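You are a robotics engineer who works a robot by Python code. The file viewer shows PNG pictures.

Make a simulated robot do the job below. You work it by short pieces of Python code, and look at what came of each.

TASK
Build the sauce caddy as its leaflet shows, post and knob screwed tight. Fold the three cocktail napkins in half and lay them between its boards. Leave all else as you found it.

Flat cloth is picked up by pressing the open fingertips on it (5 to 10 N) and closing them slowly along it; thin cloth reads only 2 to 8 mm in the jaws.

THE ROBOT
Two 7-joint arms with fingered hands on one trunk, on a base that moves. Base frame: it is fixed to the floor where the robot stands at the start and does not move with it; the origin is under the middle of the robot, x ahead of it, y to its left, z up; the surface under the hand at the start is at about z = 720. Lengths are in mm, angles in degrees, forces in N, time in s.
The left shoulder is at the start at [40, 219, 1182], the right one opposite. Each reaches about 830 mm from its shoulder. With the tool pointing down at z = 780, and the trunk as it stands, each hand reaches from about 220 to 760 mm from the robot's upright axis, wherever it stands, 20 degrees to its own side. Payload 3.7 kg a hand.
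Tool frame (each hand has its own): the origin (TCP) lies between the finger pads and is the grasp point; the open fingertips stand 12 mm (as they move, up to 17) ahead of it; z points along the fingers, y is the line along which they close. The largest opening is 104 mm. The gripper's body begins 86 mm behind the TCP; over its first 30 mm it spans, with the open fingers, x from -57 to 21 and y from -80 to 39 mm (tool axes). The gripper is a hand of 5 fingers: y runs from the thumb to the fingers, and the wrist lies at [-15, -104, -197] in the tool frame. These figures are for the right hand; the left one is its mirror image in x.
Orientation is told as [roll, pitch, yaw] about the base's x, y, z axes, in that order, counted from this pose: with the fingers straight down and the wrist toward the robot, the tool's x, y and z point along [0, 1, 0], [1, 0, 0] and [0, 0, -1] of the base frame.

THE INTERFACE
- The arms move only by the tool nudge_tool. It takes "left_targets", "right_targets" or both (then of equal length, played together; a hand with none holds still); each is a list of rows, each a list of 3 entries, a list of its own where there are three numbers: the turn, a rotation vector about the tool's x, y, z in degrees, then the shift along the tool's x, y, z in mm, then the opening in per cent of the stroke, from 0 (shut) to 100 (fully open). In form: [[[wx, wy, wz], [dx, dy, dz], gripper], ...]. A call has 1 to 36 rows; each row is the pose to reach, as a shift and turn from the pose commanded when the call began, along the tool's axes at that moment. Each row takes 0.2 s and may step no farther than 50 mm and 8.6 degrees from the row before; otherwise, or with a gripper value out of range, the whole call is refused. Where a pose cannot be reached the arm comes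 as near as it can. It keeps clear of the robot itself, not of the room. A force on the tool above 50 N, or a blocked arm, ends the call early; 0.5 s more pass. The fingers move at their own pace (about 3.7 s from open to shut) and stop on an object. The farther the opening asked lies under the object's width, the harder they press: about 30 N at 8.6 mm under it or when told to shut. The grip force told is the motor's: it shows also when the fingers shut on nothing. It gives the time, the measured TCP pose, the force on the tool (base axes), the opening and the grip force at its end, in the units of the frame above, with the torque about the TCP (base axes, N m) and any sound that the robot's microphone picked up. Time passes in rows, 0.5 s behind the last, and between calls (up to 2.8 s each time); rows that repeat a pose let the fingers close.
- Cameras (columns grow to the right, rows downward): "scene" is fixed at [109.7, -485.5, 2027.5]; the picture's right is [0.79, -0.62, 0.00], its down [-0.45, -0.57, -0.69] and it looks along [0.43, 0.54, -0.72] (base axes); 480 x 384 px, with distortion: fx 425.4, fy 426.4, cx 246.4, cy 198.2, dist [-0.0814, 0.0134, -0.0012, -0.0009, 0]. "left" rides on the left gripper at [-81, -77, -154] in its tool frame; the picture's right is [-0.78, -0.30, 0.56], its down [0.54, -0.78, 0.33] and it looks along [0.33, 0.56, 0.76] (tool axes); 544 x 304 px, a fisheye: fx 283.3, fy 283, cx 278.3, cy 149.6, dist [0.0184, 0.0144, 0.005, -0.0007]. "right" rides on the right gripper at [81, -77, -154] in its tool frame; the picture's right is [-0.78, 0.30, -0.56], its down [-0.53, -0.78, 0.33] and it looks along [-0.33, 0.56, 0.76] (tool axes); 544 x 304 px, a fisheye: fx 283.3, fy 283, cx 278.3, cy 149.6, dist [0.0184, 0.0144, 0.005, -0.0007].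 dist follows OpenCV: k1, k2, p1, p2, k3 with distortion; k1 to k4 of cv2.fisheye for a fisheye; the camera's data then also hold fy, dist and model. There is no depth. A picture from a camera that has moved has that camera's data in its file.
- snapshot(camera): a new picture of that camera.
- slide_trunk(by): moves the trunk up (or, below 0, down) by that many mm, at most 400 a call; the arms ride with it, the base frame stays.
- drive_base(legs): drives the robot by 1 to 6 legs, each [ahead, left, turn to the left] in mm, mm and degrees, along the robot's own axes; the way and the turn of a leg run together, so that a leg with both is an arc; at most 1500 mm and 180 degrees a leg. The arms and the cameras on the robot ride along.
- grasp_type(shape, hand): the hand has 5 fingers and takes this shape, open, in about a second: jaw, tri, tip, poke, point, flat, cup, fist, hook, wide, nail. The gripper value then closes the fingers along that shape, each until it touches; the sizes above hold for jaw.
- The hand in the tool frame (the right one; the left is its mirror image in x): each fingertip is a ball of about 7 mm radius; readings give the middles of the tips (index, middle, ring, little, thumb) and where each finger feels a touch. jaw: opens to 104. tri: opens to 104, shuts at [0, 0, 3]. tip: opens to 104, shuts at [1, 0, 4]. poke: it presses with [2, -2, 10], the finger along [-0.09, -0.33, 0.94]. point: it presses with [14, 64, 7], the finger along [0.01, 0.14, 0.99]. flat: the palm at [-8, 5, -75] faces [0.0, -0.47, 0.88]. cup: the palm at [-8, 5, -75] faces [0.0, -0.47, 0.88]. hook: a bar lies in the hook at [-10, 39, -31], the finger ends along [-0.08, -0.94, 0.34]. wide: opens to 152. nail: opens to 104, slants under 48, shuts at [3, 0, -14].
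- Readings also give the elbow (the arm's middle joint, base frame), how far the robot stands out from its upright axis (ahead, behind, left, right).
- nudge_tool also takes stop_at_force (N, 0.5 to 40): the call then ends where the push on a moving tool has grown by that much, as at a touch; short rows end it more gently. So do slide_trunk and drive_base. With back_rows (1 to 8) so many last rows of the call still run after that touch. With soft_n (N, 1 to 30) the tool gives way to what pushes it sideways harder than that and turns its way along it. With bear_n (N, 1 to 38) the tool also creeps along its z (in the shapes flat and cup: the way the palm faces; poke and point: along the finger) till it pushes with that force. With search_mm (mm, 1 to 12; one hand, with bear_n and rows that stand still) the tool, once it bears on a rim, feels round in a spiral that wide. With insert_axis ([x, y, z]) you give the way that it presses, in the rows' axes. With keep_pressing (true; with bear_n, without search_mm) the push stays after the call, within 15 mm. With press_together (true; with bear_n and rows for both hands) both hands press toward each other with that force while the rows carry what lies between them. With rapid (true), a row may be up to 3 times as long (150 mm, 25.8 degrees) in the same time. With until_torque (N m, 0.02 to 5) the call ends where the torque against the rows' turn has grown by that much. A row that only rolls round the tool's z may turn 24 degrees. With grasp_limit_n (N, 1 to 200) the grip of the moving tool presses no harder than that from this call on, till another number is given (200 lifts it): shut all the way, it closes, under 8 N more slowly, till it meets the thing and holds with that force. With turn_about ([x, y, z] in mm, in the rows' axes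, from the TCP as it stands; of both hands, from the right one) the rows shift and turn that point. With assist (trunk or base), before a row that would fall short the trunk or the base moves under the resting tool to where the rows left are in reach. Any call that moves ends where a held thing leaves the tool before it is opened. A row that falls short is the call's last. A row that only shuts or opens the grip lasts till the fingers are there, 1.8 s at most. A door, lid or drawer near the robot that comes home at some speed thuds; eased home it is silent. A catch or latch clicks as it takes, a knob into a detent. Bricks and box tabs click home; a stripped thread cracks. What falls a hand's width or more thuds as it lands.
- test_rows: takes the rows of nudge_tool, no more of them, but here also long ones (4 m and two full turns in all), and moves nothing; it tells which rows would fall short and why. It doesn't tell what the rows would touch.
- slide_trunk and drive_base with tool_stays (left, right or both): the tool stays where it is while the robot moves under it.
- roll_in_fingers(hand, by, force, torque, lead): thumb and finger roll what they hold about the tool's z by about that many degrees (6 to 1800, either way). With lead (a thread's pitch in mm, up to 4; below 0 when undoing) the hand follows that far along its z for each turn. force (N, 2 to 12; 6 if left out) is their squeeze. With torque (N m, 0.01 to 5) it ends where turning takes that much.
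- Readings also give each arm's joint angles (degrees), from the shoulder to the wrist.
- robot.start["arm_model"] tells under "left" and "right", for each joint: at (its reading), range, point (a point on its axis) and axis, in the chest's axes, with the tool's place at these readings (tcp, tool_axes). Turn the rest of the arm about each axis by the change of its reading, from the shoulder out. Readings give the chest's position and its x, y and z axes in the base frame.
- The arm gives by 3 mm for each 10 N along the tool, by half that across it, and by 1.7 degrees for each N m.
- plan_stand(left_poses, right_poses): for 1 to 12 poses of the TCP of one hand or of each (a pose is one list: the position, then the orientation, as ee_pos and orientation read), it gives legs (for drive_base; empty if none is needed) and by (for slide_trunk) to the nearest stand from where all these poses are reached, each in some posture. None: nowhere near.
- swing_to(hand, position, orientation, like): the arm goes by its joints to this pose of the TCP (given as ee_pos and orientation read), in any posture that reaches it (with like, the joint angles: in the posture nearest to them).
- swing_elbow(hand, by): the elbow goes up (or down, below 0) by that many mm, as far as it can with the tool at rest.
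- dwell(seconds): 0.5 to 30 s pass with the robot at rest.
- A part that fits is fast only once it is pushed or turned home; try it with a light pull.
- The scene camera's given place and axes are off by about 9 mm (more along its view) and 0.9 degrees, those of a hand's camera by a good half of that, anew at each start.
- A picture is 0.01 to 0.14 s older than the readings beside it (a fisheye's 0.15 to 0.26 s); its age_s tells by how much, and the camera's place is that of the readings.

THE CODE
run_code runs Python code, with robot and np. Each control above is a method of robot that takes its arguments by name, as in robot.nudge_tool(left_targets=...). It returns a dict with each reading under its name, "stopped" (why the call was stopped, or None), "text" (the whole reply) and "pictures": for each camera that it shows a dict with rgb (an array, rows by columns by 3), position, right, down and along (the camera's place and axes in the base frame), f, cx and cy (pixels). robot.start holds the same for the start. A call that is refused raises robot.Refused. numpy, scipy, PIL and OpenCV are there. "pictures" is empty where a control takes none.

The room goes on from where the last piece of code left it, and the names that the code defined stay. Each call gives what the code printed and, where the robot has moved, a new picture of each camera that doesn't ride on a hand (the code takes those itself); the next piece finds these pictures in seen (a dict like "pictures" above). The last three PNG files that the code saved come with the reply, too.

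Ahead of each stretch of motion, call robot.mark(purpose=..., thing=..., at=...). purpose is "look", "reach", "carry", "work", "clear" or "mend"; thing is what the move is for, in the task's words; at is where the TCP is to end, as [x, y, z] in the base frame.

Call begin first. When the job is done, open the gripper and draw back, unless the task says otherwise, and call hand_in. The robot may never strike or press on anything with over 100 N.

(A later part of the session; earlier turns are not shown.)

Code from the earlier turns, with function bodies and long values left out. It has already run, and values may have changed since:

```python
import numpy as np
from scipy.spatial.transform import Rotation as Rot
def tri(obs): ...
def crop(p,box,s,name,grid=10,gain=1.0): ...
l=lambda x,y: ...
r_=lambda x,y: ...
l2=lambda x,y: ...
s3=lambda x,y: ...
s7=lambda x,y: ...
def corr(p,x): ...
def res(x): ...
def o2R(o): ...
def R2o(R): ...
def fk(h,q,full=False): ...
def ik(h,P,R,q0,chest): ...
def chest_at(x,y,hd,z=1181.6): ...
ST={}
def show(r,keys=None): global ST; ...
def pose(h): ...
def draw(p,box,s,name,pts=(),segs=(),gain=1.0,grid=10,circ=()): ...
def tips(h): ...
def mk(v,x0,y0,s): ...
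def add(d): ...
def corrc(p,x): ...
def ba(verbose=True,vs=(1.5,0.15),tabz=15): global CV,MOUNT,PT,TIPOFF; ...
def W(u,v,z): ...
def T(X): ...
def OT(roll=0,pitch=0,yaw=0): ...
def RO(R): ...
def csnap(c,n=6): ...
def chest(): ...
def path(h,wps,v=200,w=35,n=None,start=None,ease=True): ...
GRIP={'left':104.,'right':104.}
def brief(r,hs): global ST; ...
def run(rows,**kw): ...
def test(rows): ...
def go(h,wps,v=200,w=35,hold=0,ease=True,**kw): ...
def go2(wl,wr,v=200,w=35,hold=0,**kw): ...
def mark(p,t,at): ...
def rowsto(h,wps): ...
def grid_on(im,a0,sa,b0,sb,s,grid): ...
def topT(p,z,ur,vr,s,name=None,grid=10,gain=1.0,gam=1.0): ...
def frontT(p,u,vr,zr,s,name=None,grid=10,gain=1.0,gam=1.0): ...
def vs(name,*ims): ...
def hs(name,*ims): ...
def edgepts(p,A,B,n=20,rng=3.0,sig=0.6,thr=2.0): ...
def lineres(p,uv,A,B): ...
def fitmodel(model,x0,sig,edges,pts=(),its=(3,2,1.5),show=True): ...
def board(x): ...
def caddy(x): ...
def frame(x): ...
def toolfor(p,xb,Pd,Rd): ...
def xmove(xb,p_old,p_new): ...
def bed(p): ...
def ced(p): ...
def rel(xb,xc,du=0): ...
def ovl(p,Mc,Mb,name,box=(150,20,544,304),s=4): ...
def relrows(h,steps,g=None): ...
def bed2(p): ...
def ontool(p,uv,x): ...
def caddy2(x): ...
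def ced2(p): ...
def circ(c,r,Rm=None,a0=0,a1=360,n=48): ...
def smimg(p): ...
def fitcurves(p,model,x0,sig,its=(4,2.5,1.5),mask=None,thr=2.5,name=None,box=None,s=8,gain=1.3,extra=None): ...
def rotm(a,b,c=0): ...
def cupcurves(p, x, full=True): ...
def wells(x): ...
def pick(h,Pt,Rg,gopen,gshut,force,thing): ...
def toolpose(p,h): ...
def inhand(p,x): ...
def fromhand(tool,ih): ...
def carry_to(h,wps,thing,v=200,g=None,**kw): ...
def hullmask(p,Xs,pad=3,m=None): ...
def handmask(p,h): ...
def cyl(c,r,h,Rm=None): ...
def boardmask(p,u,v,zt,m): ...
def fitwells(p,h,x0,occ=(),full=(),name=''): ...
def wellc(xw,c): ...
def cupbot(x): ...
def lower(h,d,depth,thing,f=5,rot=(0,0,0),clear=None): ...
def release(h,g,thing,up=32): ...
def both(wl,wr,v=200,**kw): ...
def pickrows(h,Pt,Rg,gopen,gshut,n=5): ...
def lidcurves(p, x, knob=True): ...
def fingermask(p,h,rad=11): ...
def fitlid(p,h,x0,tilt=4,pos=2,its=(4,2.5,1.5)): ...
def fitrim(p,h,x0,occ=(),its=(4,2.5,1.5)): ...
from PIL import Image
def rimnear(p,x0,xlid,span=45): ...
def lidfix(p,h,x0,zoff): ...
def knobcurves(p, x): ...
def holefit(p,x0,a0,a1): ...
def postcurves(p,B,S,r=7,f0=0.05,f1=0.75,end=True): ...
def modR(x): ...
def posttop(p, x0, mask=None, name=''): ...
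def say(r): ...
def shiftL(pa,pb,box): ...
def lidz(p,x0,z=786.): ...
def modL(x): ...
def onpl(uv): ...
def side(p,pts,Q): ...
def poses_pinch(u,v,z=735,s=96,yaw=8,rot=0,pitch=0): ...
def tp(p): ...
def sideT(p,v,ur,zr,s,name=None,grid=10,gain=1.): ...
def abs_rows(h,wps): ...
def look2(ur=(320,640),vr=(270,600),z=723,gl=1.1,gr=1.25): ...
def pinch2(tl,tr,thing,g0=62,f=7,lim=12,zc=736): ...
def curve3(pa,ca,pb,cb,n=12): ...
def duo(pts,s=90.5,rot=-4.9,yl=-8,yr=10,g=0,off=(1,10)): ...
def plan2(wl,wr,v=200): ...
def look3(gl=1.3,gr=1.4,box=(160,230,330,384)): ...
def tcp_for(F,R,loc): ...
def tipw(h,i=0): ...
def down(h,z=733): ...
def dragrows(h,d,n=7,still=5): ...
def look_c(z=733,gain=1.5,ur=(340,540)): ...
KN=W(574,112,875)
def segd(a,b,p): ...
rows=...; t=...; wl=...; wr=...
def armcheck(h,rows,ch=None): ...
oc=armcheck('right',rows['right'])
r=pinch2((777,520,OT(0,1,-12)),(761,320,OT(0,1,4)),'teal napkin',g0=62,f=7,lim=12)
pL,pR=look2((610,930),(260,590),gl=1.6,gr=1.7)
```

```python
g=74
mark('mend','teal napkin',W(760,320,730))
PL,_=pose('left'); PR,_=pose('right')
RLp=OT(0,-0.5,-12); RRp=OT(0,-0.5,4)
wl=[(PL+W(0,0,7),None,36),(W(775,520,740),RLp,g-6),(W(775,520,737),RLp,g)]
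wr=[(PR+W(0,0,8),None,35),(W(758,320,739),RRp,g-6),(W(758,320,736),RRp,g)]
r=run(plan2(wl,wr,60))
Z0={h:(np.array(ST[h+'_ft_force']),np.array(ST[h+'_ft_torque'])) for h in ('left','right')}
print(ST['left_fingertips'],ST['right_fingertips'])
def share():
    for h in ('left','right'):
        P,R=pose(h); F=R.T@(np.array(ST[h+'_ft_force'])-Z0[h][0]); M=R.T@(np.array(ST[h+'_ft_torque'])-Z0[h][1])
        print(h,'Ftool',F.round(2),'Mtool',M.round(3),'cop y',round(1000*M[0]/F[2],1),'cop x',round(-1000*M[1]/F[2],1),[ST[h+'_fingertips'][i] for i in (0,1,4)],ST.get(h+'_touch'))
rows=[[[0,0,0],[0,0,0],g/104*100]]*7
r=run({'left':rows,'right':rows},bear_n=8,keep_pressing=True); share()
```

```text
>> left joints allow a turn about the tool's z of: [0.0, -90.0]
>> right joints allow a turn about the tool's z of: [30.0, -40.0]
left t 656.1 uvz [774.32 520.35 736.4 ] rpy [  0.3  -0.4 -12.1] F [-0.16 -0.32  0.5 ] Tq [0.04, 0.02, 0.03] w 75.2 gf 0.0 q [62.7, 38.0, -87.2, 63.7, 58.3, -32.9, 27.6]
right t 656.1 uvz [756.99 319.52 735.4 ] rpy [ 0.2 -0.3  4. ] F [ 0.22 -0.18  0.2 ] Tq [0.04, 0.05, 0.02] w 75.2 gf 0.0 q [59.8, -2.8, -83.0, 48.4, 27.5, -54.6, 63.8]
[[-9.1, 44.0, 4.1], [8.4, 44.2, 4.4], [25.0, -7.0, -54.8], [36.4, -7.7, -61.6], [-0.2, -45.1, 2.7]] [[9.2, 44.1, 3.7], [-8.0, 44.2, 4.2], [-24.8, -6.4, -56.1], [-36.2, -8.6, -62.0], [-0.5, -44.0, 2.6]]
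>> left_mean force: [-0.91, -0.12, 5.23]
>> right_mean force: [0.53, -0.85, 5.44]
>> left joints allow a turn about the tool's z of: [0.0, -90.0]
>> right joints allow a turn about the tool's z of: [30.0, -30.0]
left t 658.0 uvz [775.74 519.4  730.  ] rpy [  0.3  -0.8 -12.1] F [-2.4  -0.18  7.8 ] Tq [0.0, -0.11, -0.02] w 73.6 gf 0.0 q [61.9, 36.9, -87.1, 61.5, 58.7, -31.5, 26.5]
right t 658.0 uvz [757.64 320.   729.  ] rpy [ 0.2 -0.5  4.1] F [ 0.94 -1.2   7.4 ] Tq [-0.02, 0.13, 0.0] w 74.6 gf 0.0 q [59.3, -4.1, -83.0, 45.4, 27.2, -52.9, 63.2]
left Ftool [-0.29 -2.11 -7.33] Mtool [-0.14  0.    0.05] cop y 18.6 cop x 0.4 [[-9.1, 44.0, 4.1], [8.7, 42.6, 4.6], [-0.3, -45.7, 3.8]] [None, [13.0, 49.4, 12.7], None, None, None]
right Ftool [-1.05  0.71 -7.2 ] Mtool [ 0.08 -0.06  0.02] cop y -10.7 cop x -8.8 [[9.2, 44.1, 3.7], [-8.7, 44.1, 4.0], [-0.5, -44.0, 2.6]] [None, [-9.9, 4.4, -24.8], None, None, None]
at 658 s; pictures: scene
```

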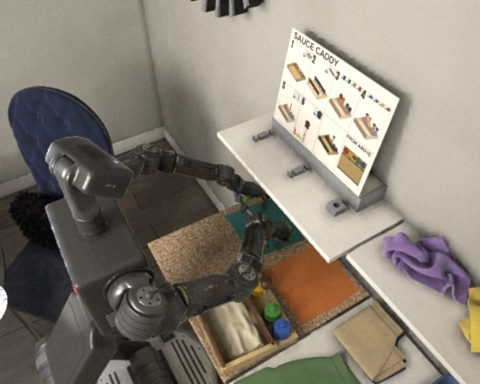

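```python
for k in ('left_touch','right_touch'): ST.pop(k,None)
mark('work','teal napkin',W(758,320,728))
rl=relrows('left',[([0,0,0],[0,-0.8,0],74)]*4+[([0,0,0],[0,-0.8,0],0)]*3)
rr=relrows('right',[([0,0,0],[0,0.1,0],74)]*4+[([0,0,0],[0,0.1,0],0)]*3)
r=run({'left':rl,'right':rr},bear_n=10,grasp_limit_n=25); share()
pL,pR=look2((610,930),(260,590),gl=1.6,gr=1.7)
```

```text
>> left_mean force: [-0.77, 0.2, 9.09]
>> right_mean force: [0.05, -1.42, 9.96]
>> left joints allow a turn about the tool's z of: [0.0, -90.0]
>> right joints allow a turn about the tool's z of: [20.0, -30.0]
left t 661.7 uvz [775.43 517.76 729.1 ] rpy [  0.2  -1.5 -12.2] F [0.4  0.05 6.3 ] Tq [-0.01, 0.04, -0.02] w 10.9 gf 25.3 q [61.3, 37.1, -86.7, 62.0, 57.3, -30.7, 27.6]
right t 661.7 uvz [760.48 318.12 728.9 ] rpy [ 0.2 -1.   3.9] F [ 3.09 -4.98 14.8 ] Tq [0.06, -0.04, -0.05] w 9.9 gf 25.2 q [59.2, -4.2, -82.7, 44.8, 26.7, -52.2, 63.3]
left Ftool [ 0.5   0.62 -5.78] Mtool [ 0.   -0.06  0.05] cop y -0.5 cop x -9.5 [[-6.4, -0.6, 1.6], [9.9, 7.2, -0.7], [1.4, -3.6, -2.4]] None
right Ftool [ -4.94   2.79 -14.57] Mtool [-0.09  0.02  0.07] cop y 6.1 cop x 1.6 [[8.9, 4.0, 3.4], [-8.5, 8.9, 0.4], [1.0, -6.8, -1.2]] None
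at 663 s; pictures: scene, b_L.png, b_R.png, b_S.png
```

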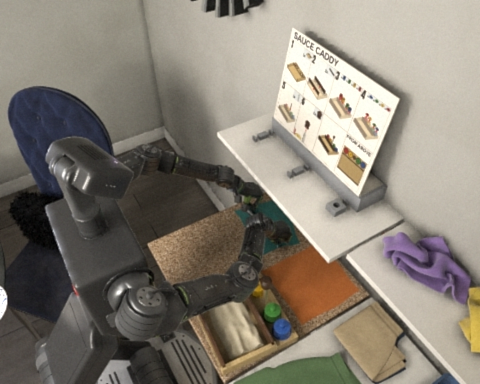

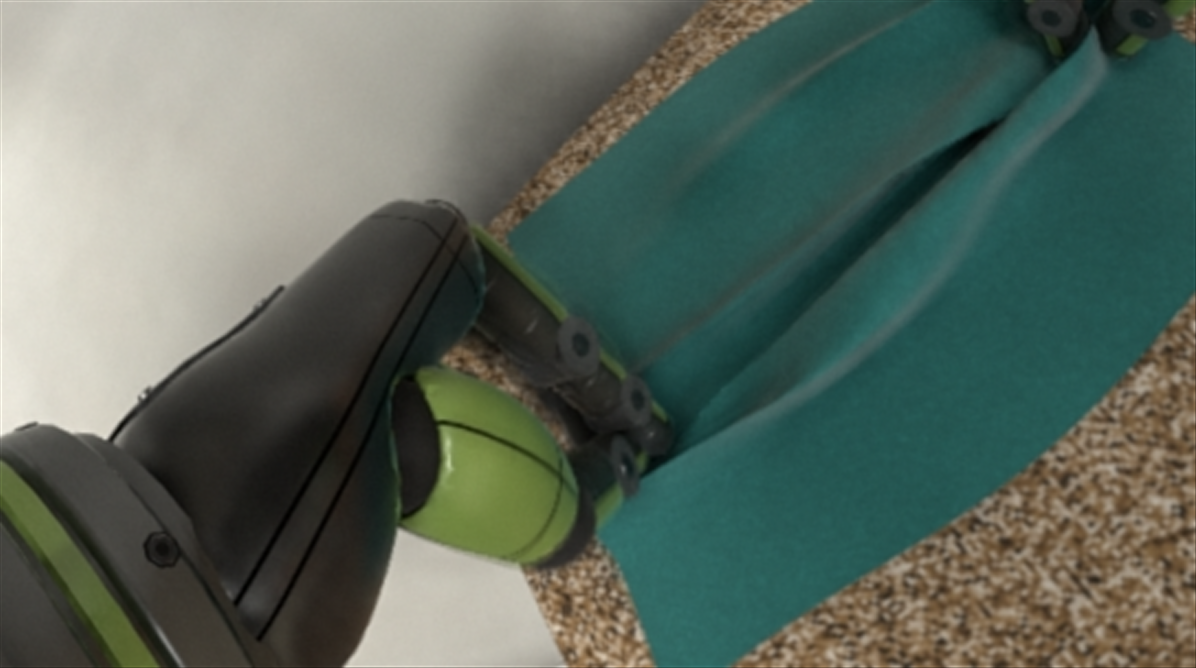

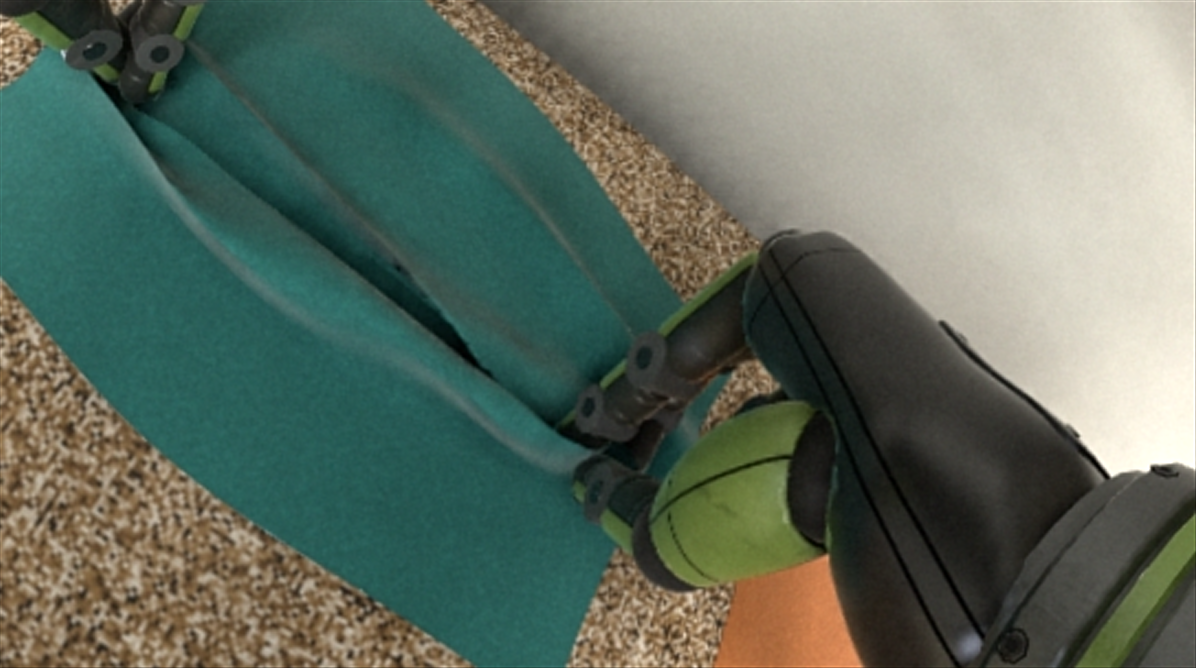

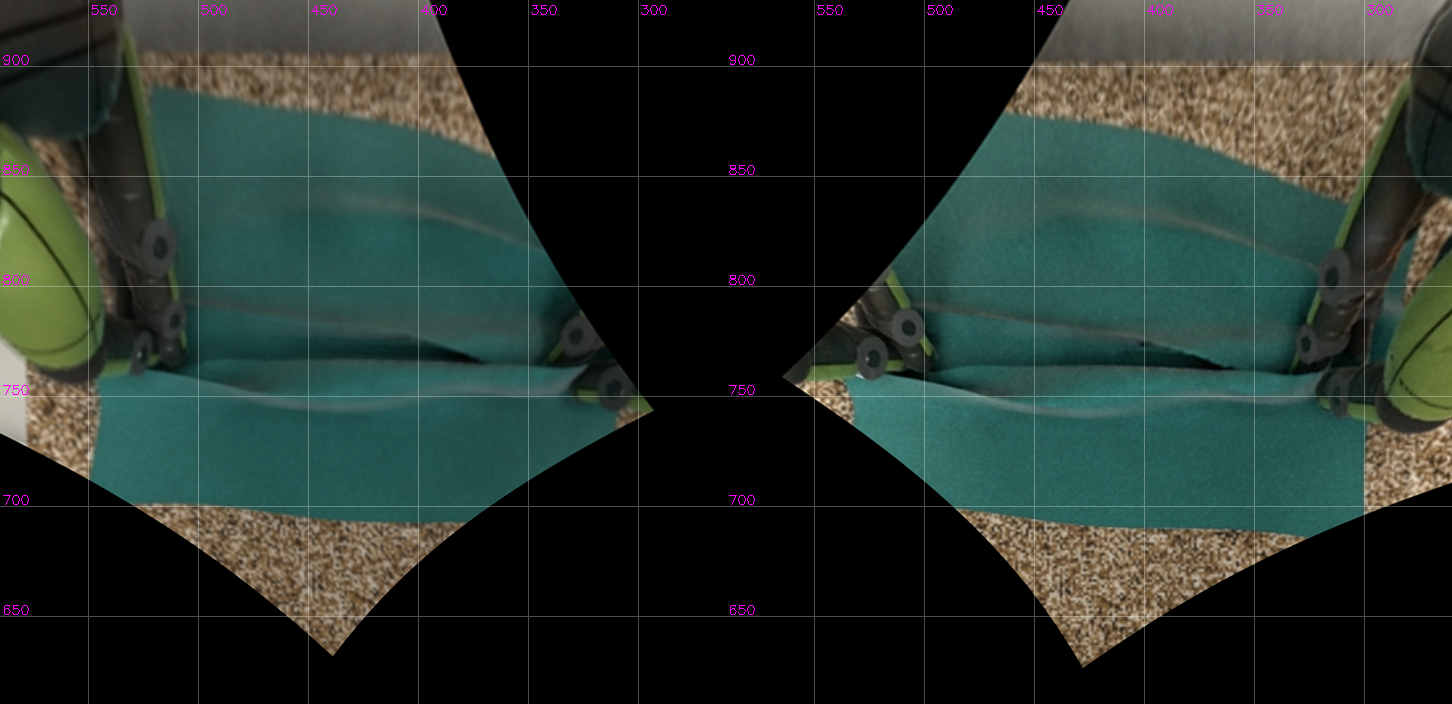

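```python
pL=csnap('left',12); pR=csnap('right',12)
a=crop(pL,(220,130,400,290),4.2,None,0,2.0); b=crop(pR,(10,0,130,106),6.3,None,0,2.0)
h_=min(a.shape[0],b.shape[0]); Image.fromarray(np.hstack([a[:h_],b[:h_]])).save('b_L.png')
a=crop(pR,(170,130,350,290),4.2,None,0,2.0); b=crop(pL,(424,0,544,106),6.3,None,0,2.0)
Image.fromarray(np.hstack([a[:h_],b[:h_]])).save('b_R.png')
pS=csnap('scene',10); draw(pS,(210,180,320,270),9,'b_S.png',grid=0,gain=1.3)
for h in ('left','right'): print(h,[T(tipw(h,i)) for i in (0,1,4)])
```

```text
left [array([773.53, 511.62, 727.46]), array([784.54, 525.91, 730.02]), array([772.14, 519.89, 731.41])]
right [array([763.92, 327.28, 725.6 ]), array([769.94, 310.24, 728.63]), array([753.6 , 318.64, 729.98])]
at 663 s; pictures: b_L.png, b_R.png, b_S.png
```

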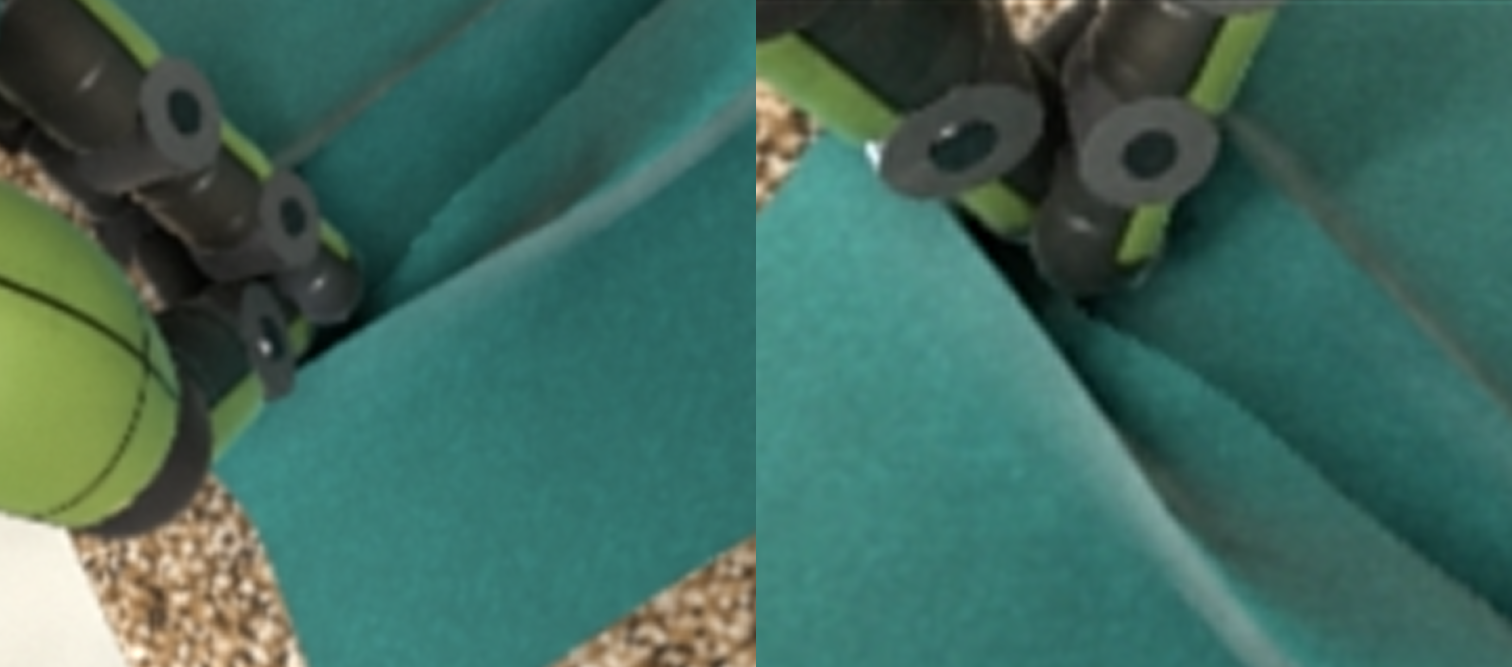

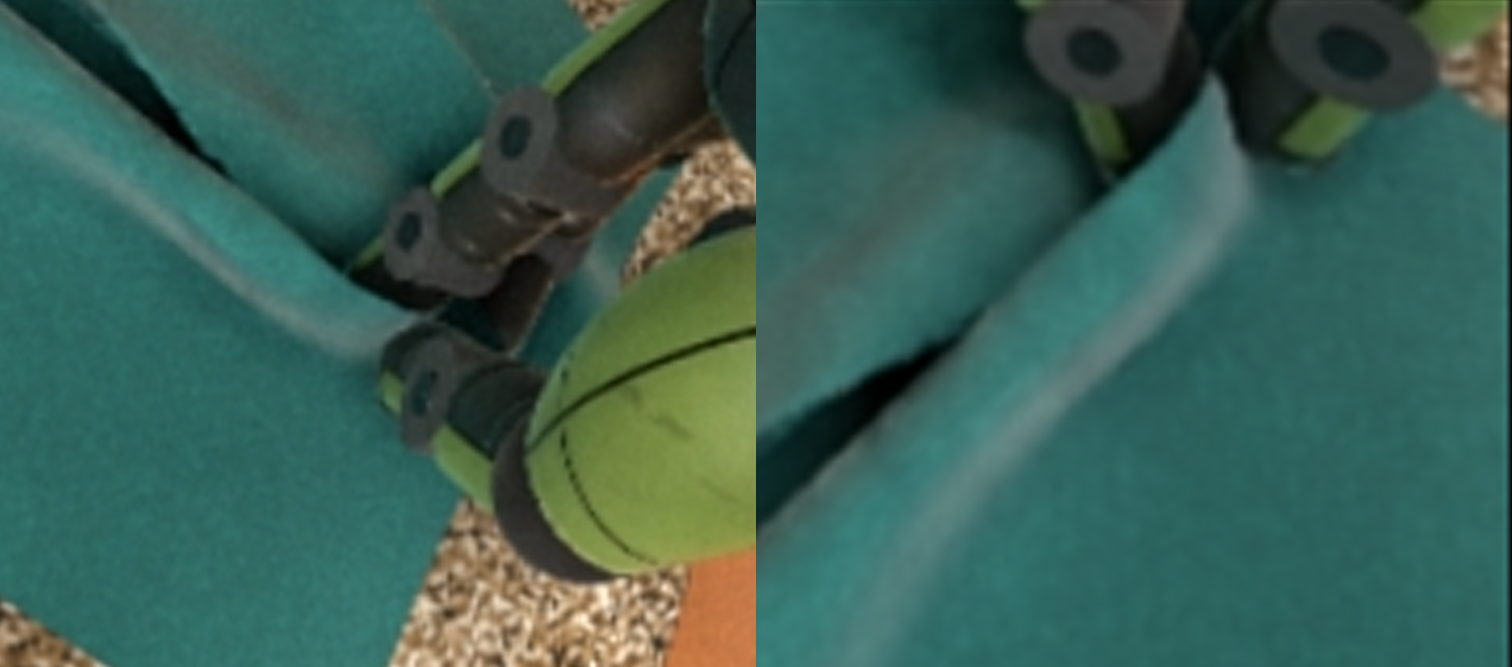

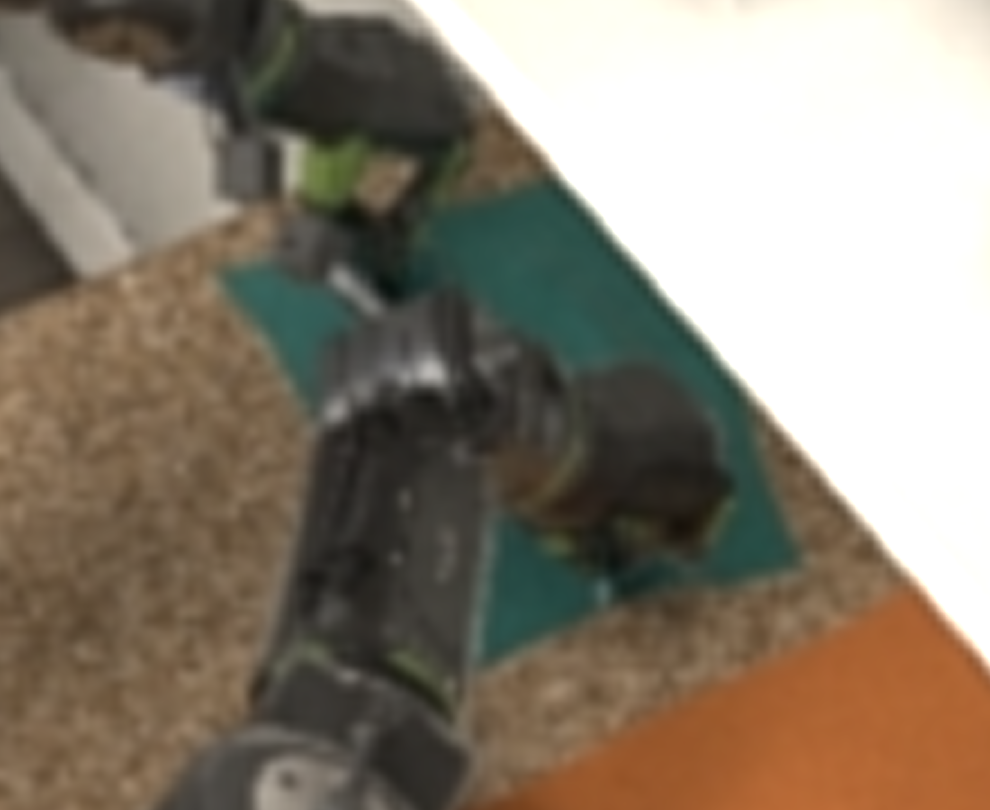

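```python
mark('mend','teal napkin',W(762,318,765))
rl=relrows('left',[([0,0,3],[0,0.3,0],16),([0,0,10],[0,0.6,0],24),([3,0,20],[0,1,0],32),([7,0,30],[0,1,0],42),([10,0,36],[0,1,0],50),([11,0,38],[0,1,0],56),([11,0,38],[0,1,0],56),([11,0,38],[0,1,0],56)])
rr=relrows('right',[([0,0,2],[0,0,0],0),([0,0,4],[0,0,0],0),([0,0,8],[0,0,0],0),([1,0,16],[0,0,0],0),([2,0,25],[0,0,0],0),([3,0,33],[0,0,0],0),([3,0,38],[0,0,0],0),([3,0,40],[0,0,0],0)])
r=run({'left':rl,'right':rr})
pL,pR=look2((610,930),(260,590),gl=1.6,gr=1.7)
```

```text
>> left joints allow a turn about the tool's z of: [0.0, -90.0]
>> right joints allow a turn about the tool's z of: [30.0, -60.0]
left t 664.8 uvz [786.13 520.1  762.6 ] rpy [ -0.1  -0.2 -12.1] F [-0.1  -0.01  0.3 ] Tq [-0.02, 0.02, 0.0] w 54.4 gf 0.0 q [65.0, 37.9, -85.7, 63.4, 61.9, -35.8, 24.0]
right t 664.8 uvz [760.5  319.63 760.9 ] rpy [ 0.2 -0.3  4. ] F [ 0.41 -0.05 -0.2 ] Tq [0.04, 0.06, 0.02] w 0.0 gf 25.1 q [62.5, -1.5, -83.5, 51.9, 30.1, -57.5, 63.9]
at 665 s; pictures: scene, b_L.png, b_R.png, b_S.png
```

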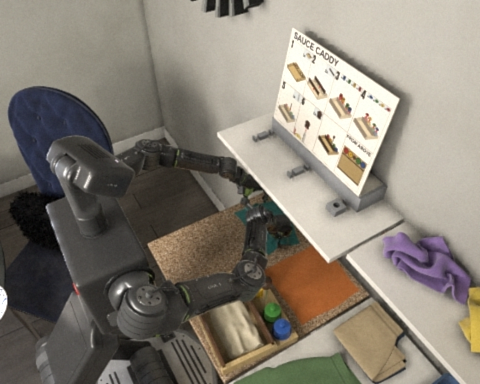

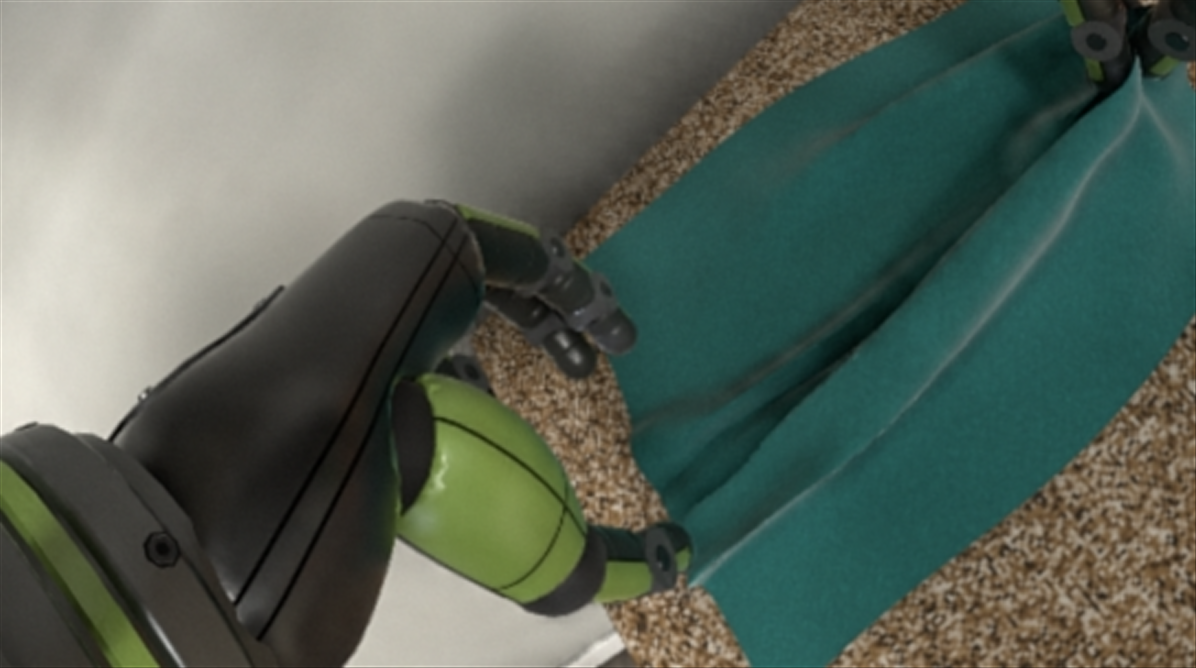

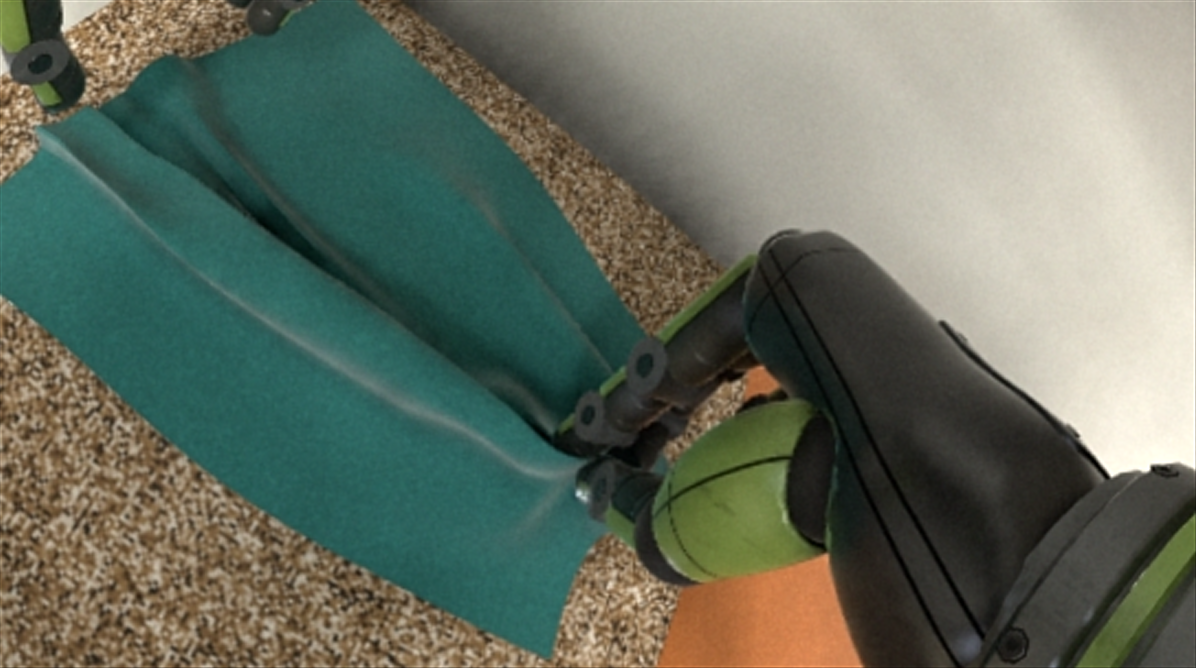

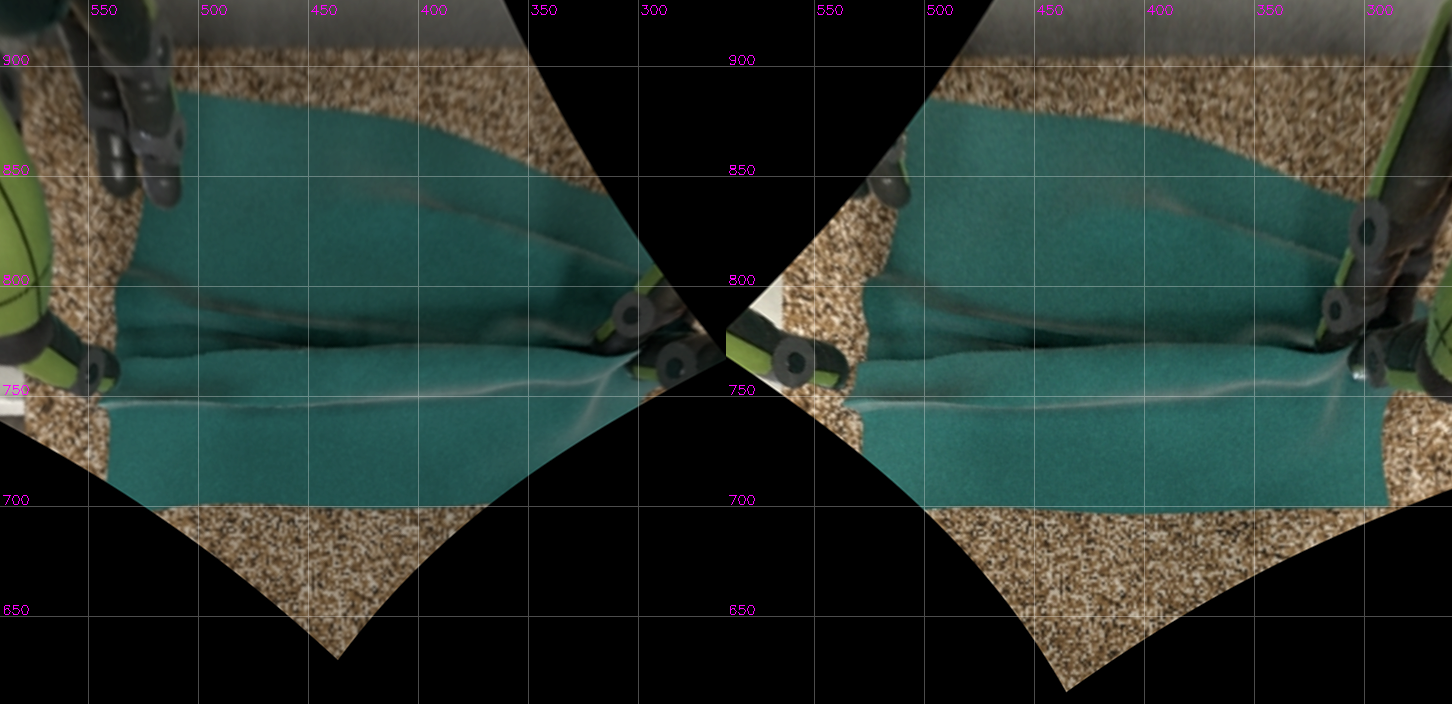

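```python
g=54
RL=OT(0,7,-12); RR=OT(0,7,4); loc=[0,34.5,4.2]
PL,_=pose('left'); PR,_=pose('right')
mark('mend','teal napkin',W(680,328,736))
rr0=[[[0,0,0],[0,0,0],30/104*100]]; rl0=[[[0,0,0],[0,0,0],GRIP['left']/104*100]]
GRIP['right']=30
wl=[(W(745,524,768),OT(0,3,-12),g),(tcp_for((718,520,752),RL,loc),RL,g),(tcp_for((715,520,733),RL,loc),RL,g)]
wr=[(W(738,323,775),OT(0,3,4),44),(tcp_for((716,329,756),RR,loc),RR,g),(tcp_for((713,329,732),RR,loc),RR,g)]
rows=plan2(wl,wr,110); rows={'left':rl0+rows['left'],'right':rr0+rows['right']}
t=test(rows); print(min(o[0] for o in armcheck('right',rows['right'])))
r=run(rows)
pL,pR=look2((580,900),(260,590),gl=1.6,gr=1.7)
for h in ('left','right'): print(h,[T(tipw(h,i)) for i in (0,1,4)])
```

```text
test: every row is in reach
left fingertips at the last pose, as now bent (base frame): [[767.0, 425.0, 733.0], [773.0, 443.0, 733.0], [745.0, 468.0, 796.0], [749.0, 479.0, 804.0], [703.0, 456.0, 742.0]]
right fingertips at the last pose, as now bent (base frame): [[713.0, 255.0, 737.0], [717.0, 236.0, 738.0], [714.0, 221.0, 806.0], [713.0, 209.0, 810.0], [705.0, 244.0, 740.0]]
127
>> left joints allow a turn about the tool's z of: [90.0, -130.0]
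>> right joints allow a turn about the tool's z of: [50.0, -90.0]
left t 668.5 uvz [681.48 526.72 741.5 ] rpy [  0.    6.9 -11.9] F [-0.1  -0.01  0.5 ] Tq [0.0, 0.03, 0.0] w 54.4 gf 0.1 q [60.9, 49.8, -88.0, 86.1, 52.0, -43.2, 38.7]
right t 668.5 uvz [680.12 326.13 739.4 ] rpy [-0.2  6.8  4. ] F [ 0.03 -0.3  -0.1 ] Tq [0.07, -0.01, 0.03] w 53.1 gf 0.0 q [58.6, 2.6, -85.1, 66.8, 31.0, -68.0, 69.4]
left [array([712.58, 511.27, 733.  ]), array([715.84, 528.37, 733.54]), array([647.15, 534.16, 742.63])]
right [array([712.6 , 337.71, 731.58]), array([713.6 , 320.14, 731.37]), array([645.04, 324.07, 741.17])]
at 669 s; pictures: scene, b_L.png, b_R.png, b_S.png
```

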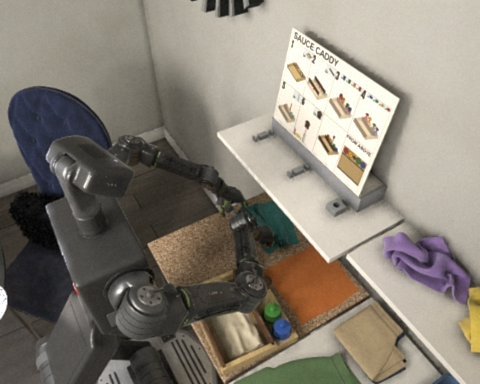

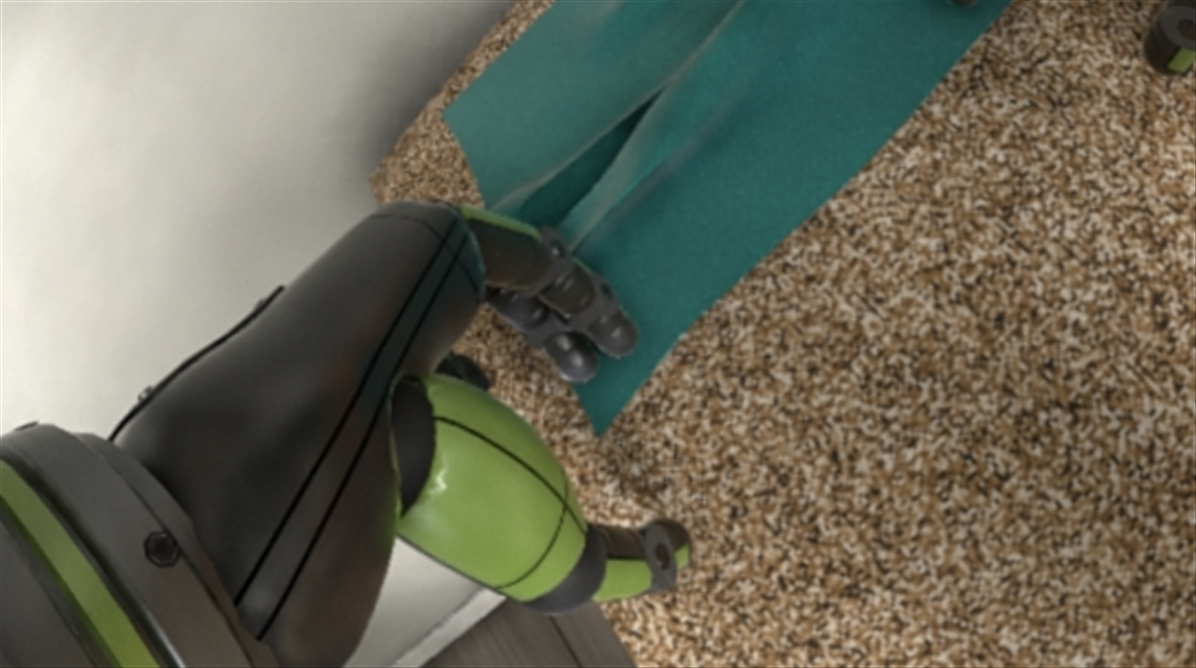

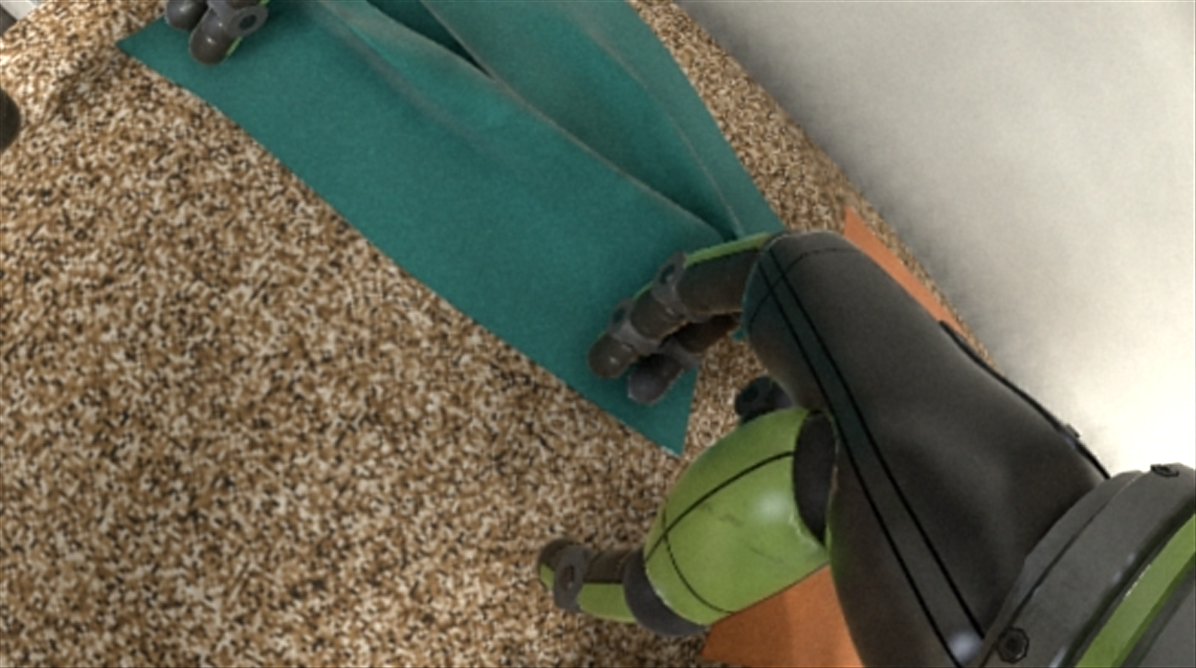

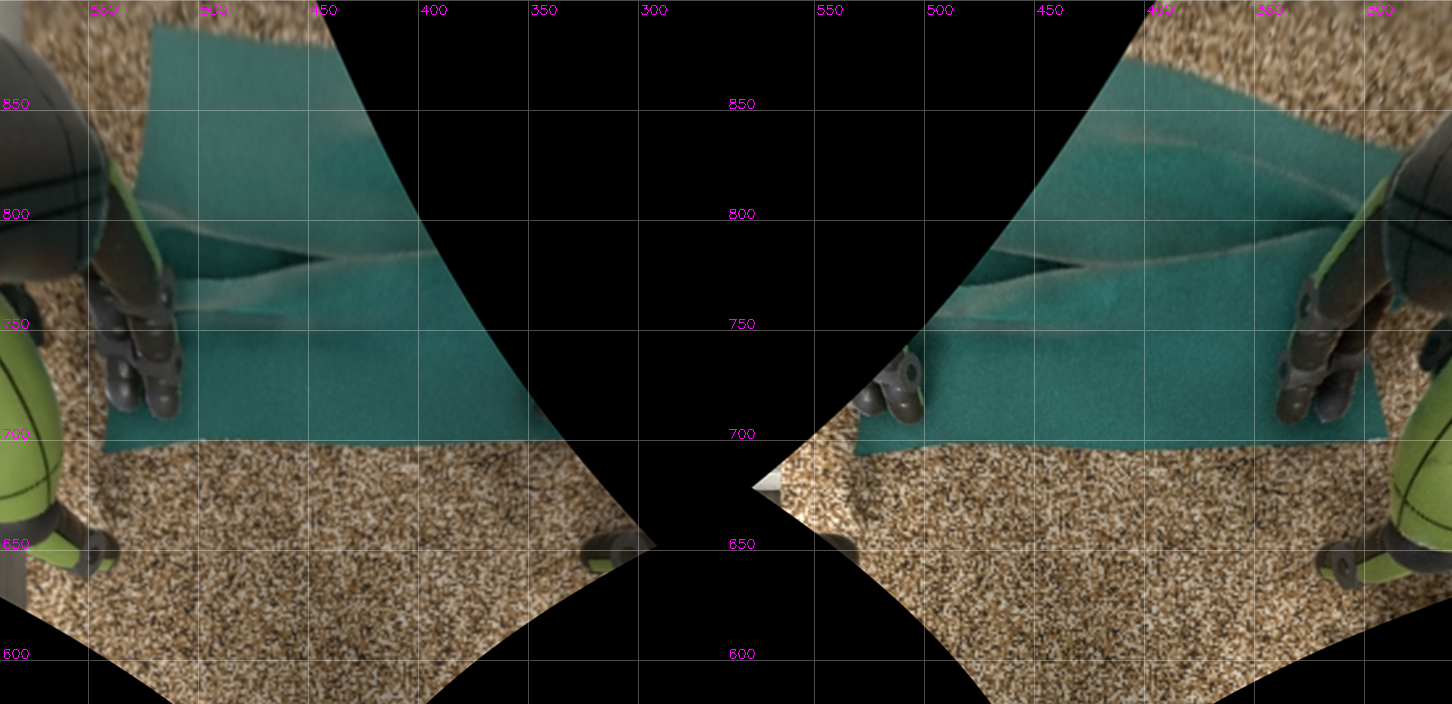

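```python
rows={'left':dragrows('left',(-122,12,0),n=12,still=4),'right':dragrows('right',(-134,10,0),n=12,still=4)}
oc=armcheck('right',rows['right']); print(min(o[0] for o in oc),oc[-1])
mark('mend','teal napkin',pose('right')[0]+W(-134,10,-4))
r=run(rows,bear_n=5)
PL,_=pose('left'); PR,_=pose('right')
RL=OT(0,-0.4,-9); RR=OT(0,-0.4,9)
wl=[(PL+W(0,0,16),None,54),(W(620,532,772),OT(0,3,-10),54),(W(688,530,778),RL,54)]
wr=[(PR+W(0,0,16),None,54),(W(612,335,772),OT(0,3,7),54),(W(684,333,778),RR,54)]
r=run(plan2(wl,wr,160)); r=robot.dwell(seconds=0.5)
pL,pR=look2((540,860),(260,590),gl=1.6,gr=1.7)
```

```text
127 (153, 225, [442.0, 25.0, 973.0], [467.0, 316.0, 948.0], 94, np.float64(0.0))
>> right_touch: [[13.3, 38.4, 12.1], [-12.8, 33.1, 12.0], -, -, -]
>> left joints allow a turn about the tool's z of: [20.0, -140.0]
>> right joints allow a turn about the tool's z of: [70.0, -160.0]
left t 672.2 uvz [559.48 538.78 735.3 ] rpy [  0.1   6.7 -12. ] F [ 1.87 -0.49  3.  ] Tq [-0.07, -0.09, 0.02] w 55.0 gf 0.0 q [49.2, 65.5, -86.1, 111.1, 33.4, -44.9, 55.1]
right t 672.2 uvz [546.04 335.68 733.3 ] rpy [-0.2  6.5  3.8] F [ 2.58 -0.51  4.2 ] Tq [0.07, -0.2, -0.03] w 55.4 gf 0.0 q [49.3, 7.4, -89.0, 93.7, 18.9, -85.1, 84.7]
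>> left joints allow a turn about the tool's z of: [20.0, -160.0]
>> right joints allow a turn about the tool's z of: [60.0, -100.0]
left t 674.9 uvz [687.02 530.18 775.6 ] rpy [ 0.2  0.  -8.9] F [ 0.13 -0.29  0.4 ] Tq [0.03, 0.04, 0.01] w 54.1 gf 0.0 q [57.5, 54.2, -81.3, 94.1, 41.9, -44.7, 47.0]
right t 674.9 uvz [682.64 333.97 774.2 ] rpy [-0.1  0.3  9.3] F [-0.05 -0.41  0.  ] Tq [0.07, 0.0, 0.03] w 53.8 gf 0.0 q [59.0, 5.6, -83.7, 75.9, 25.3, -69.0, 68.7]
at 675 s; pictures: scene, b_L.png, b_R.png, b_S.png
```

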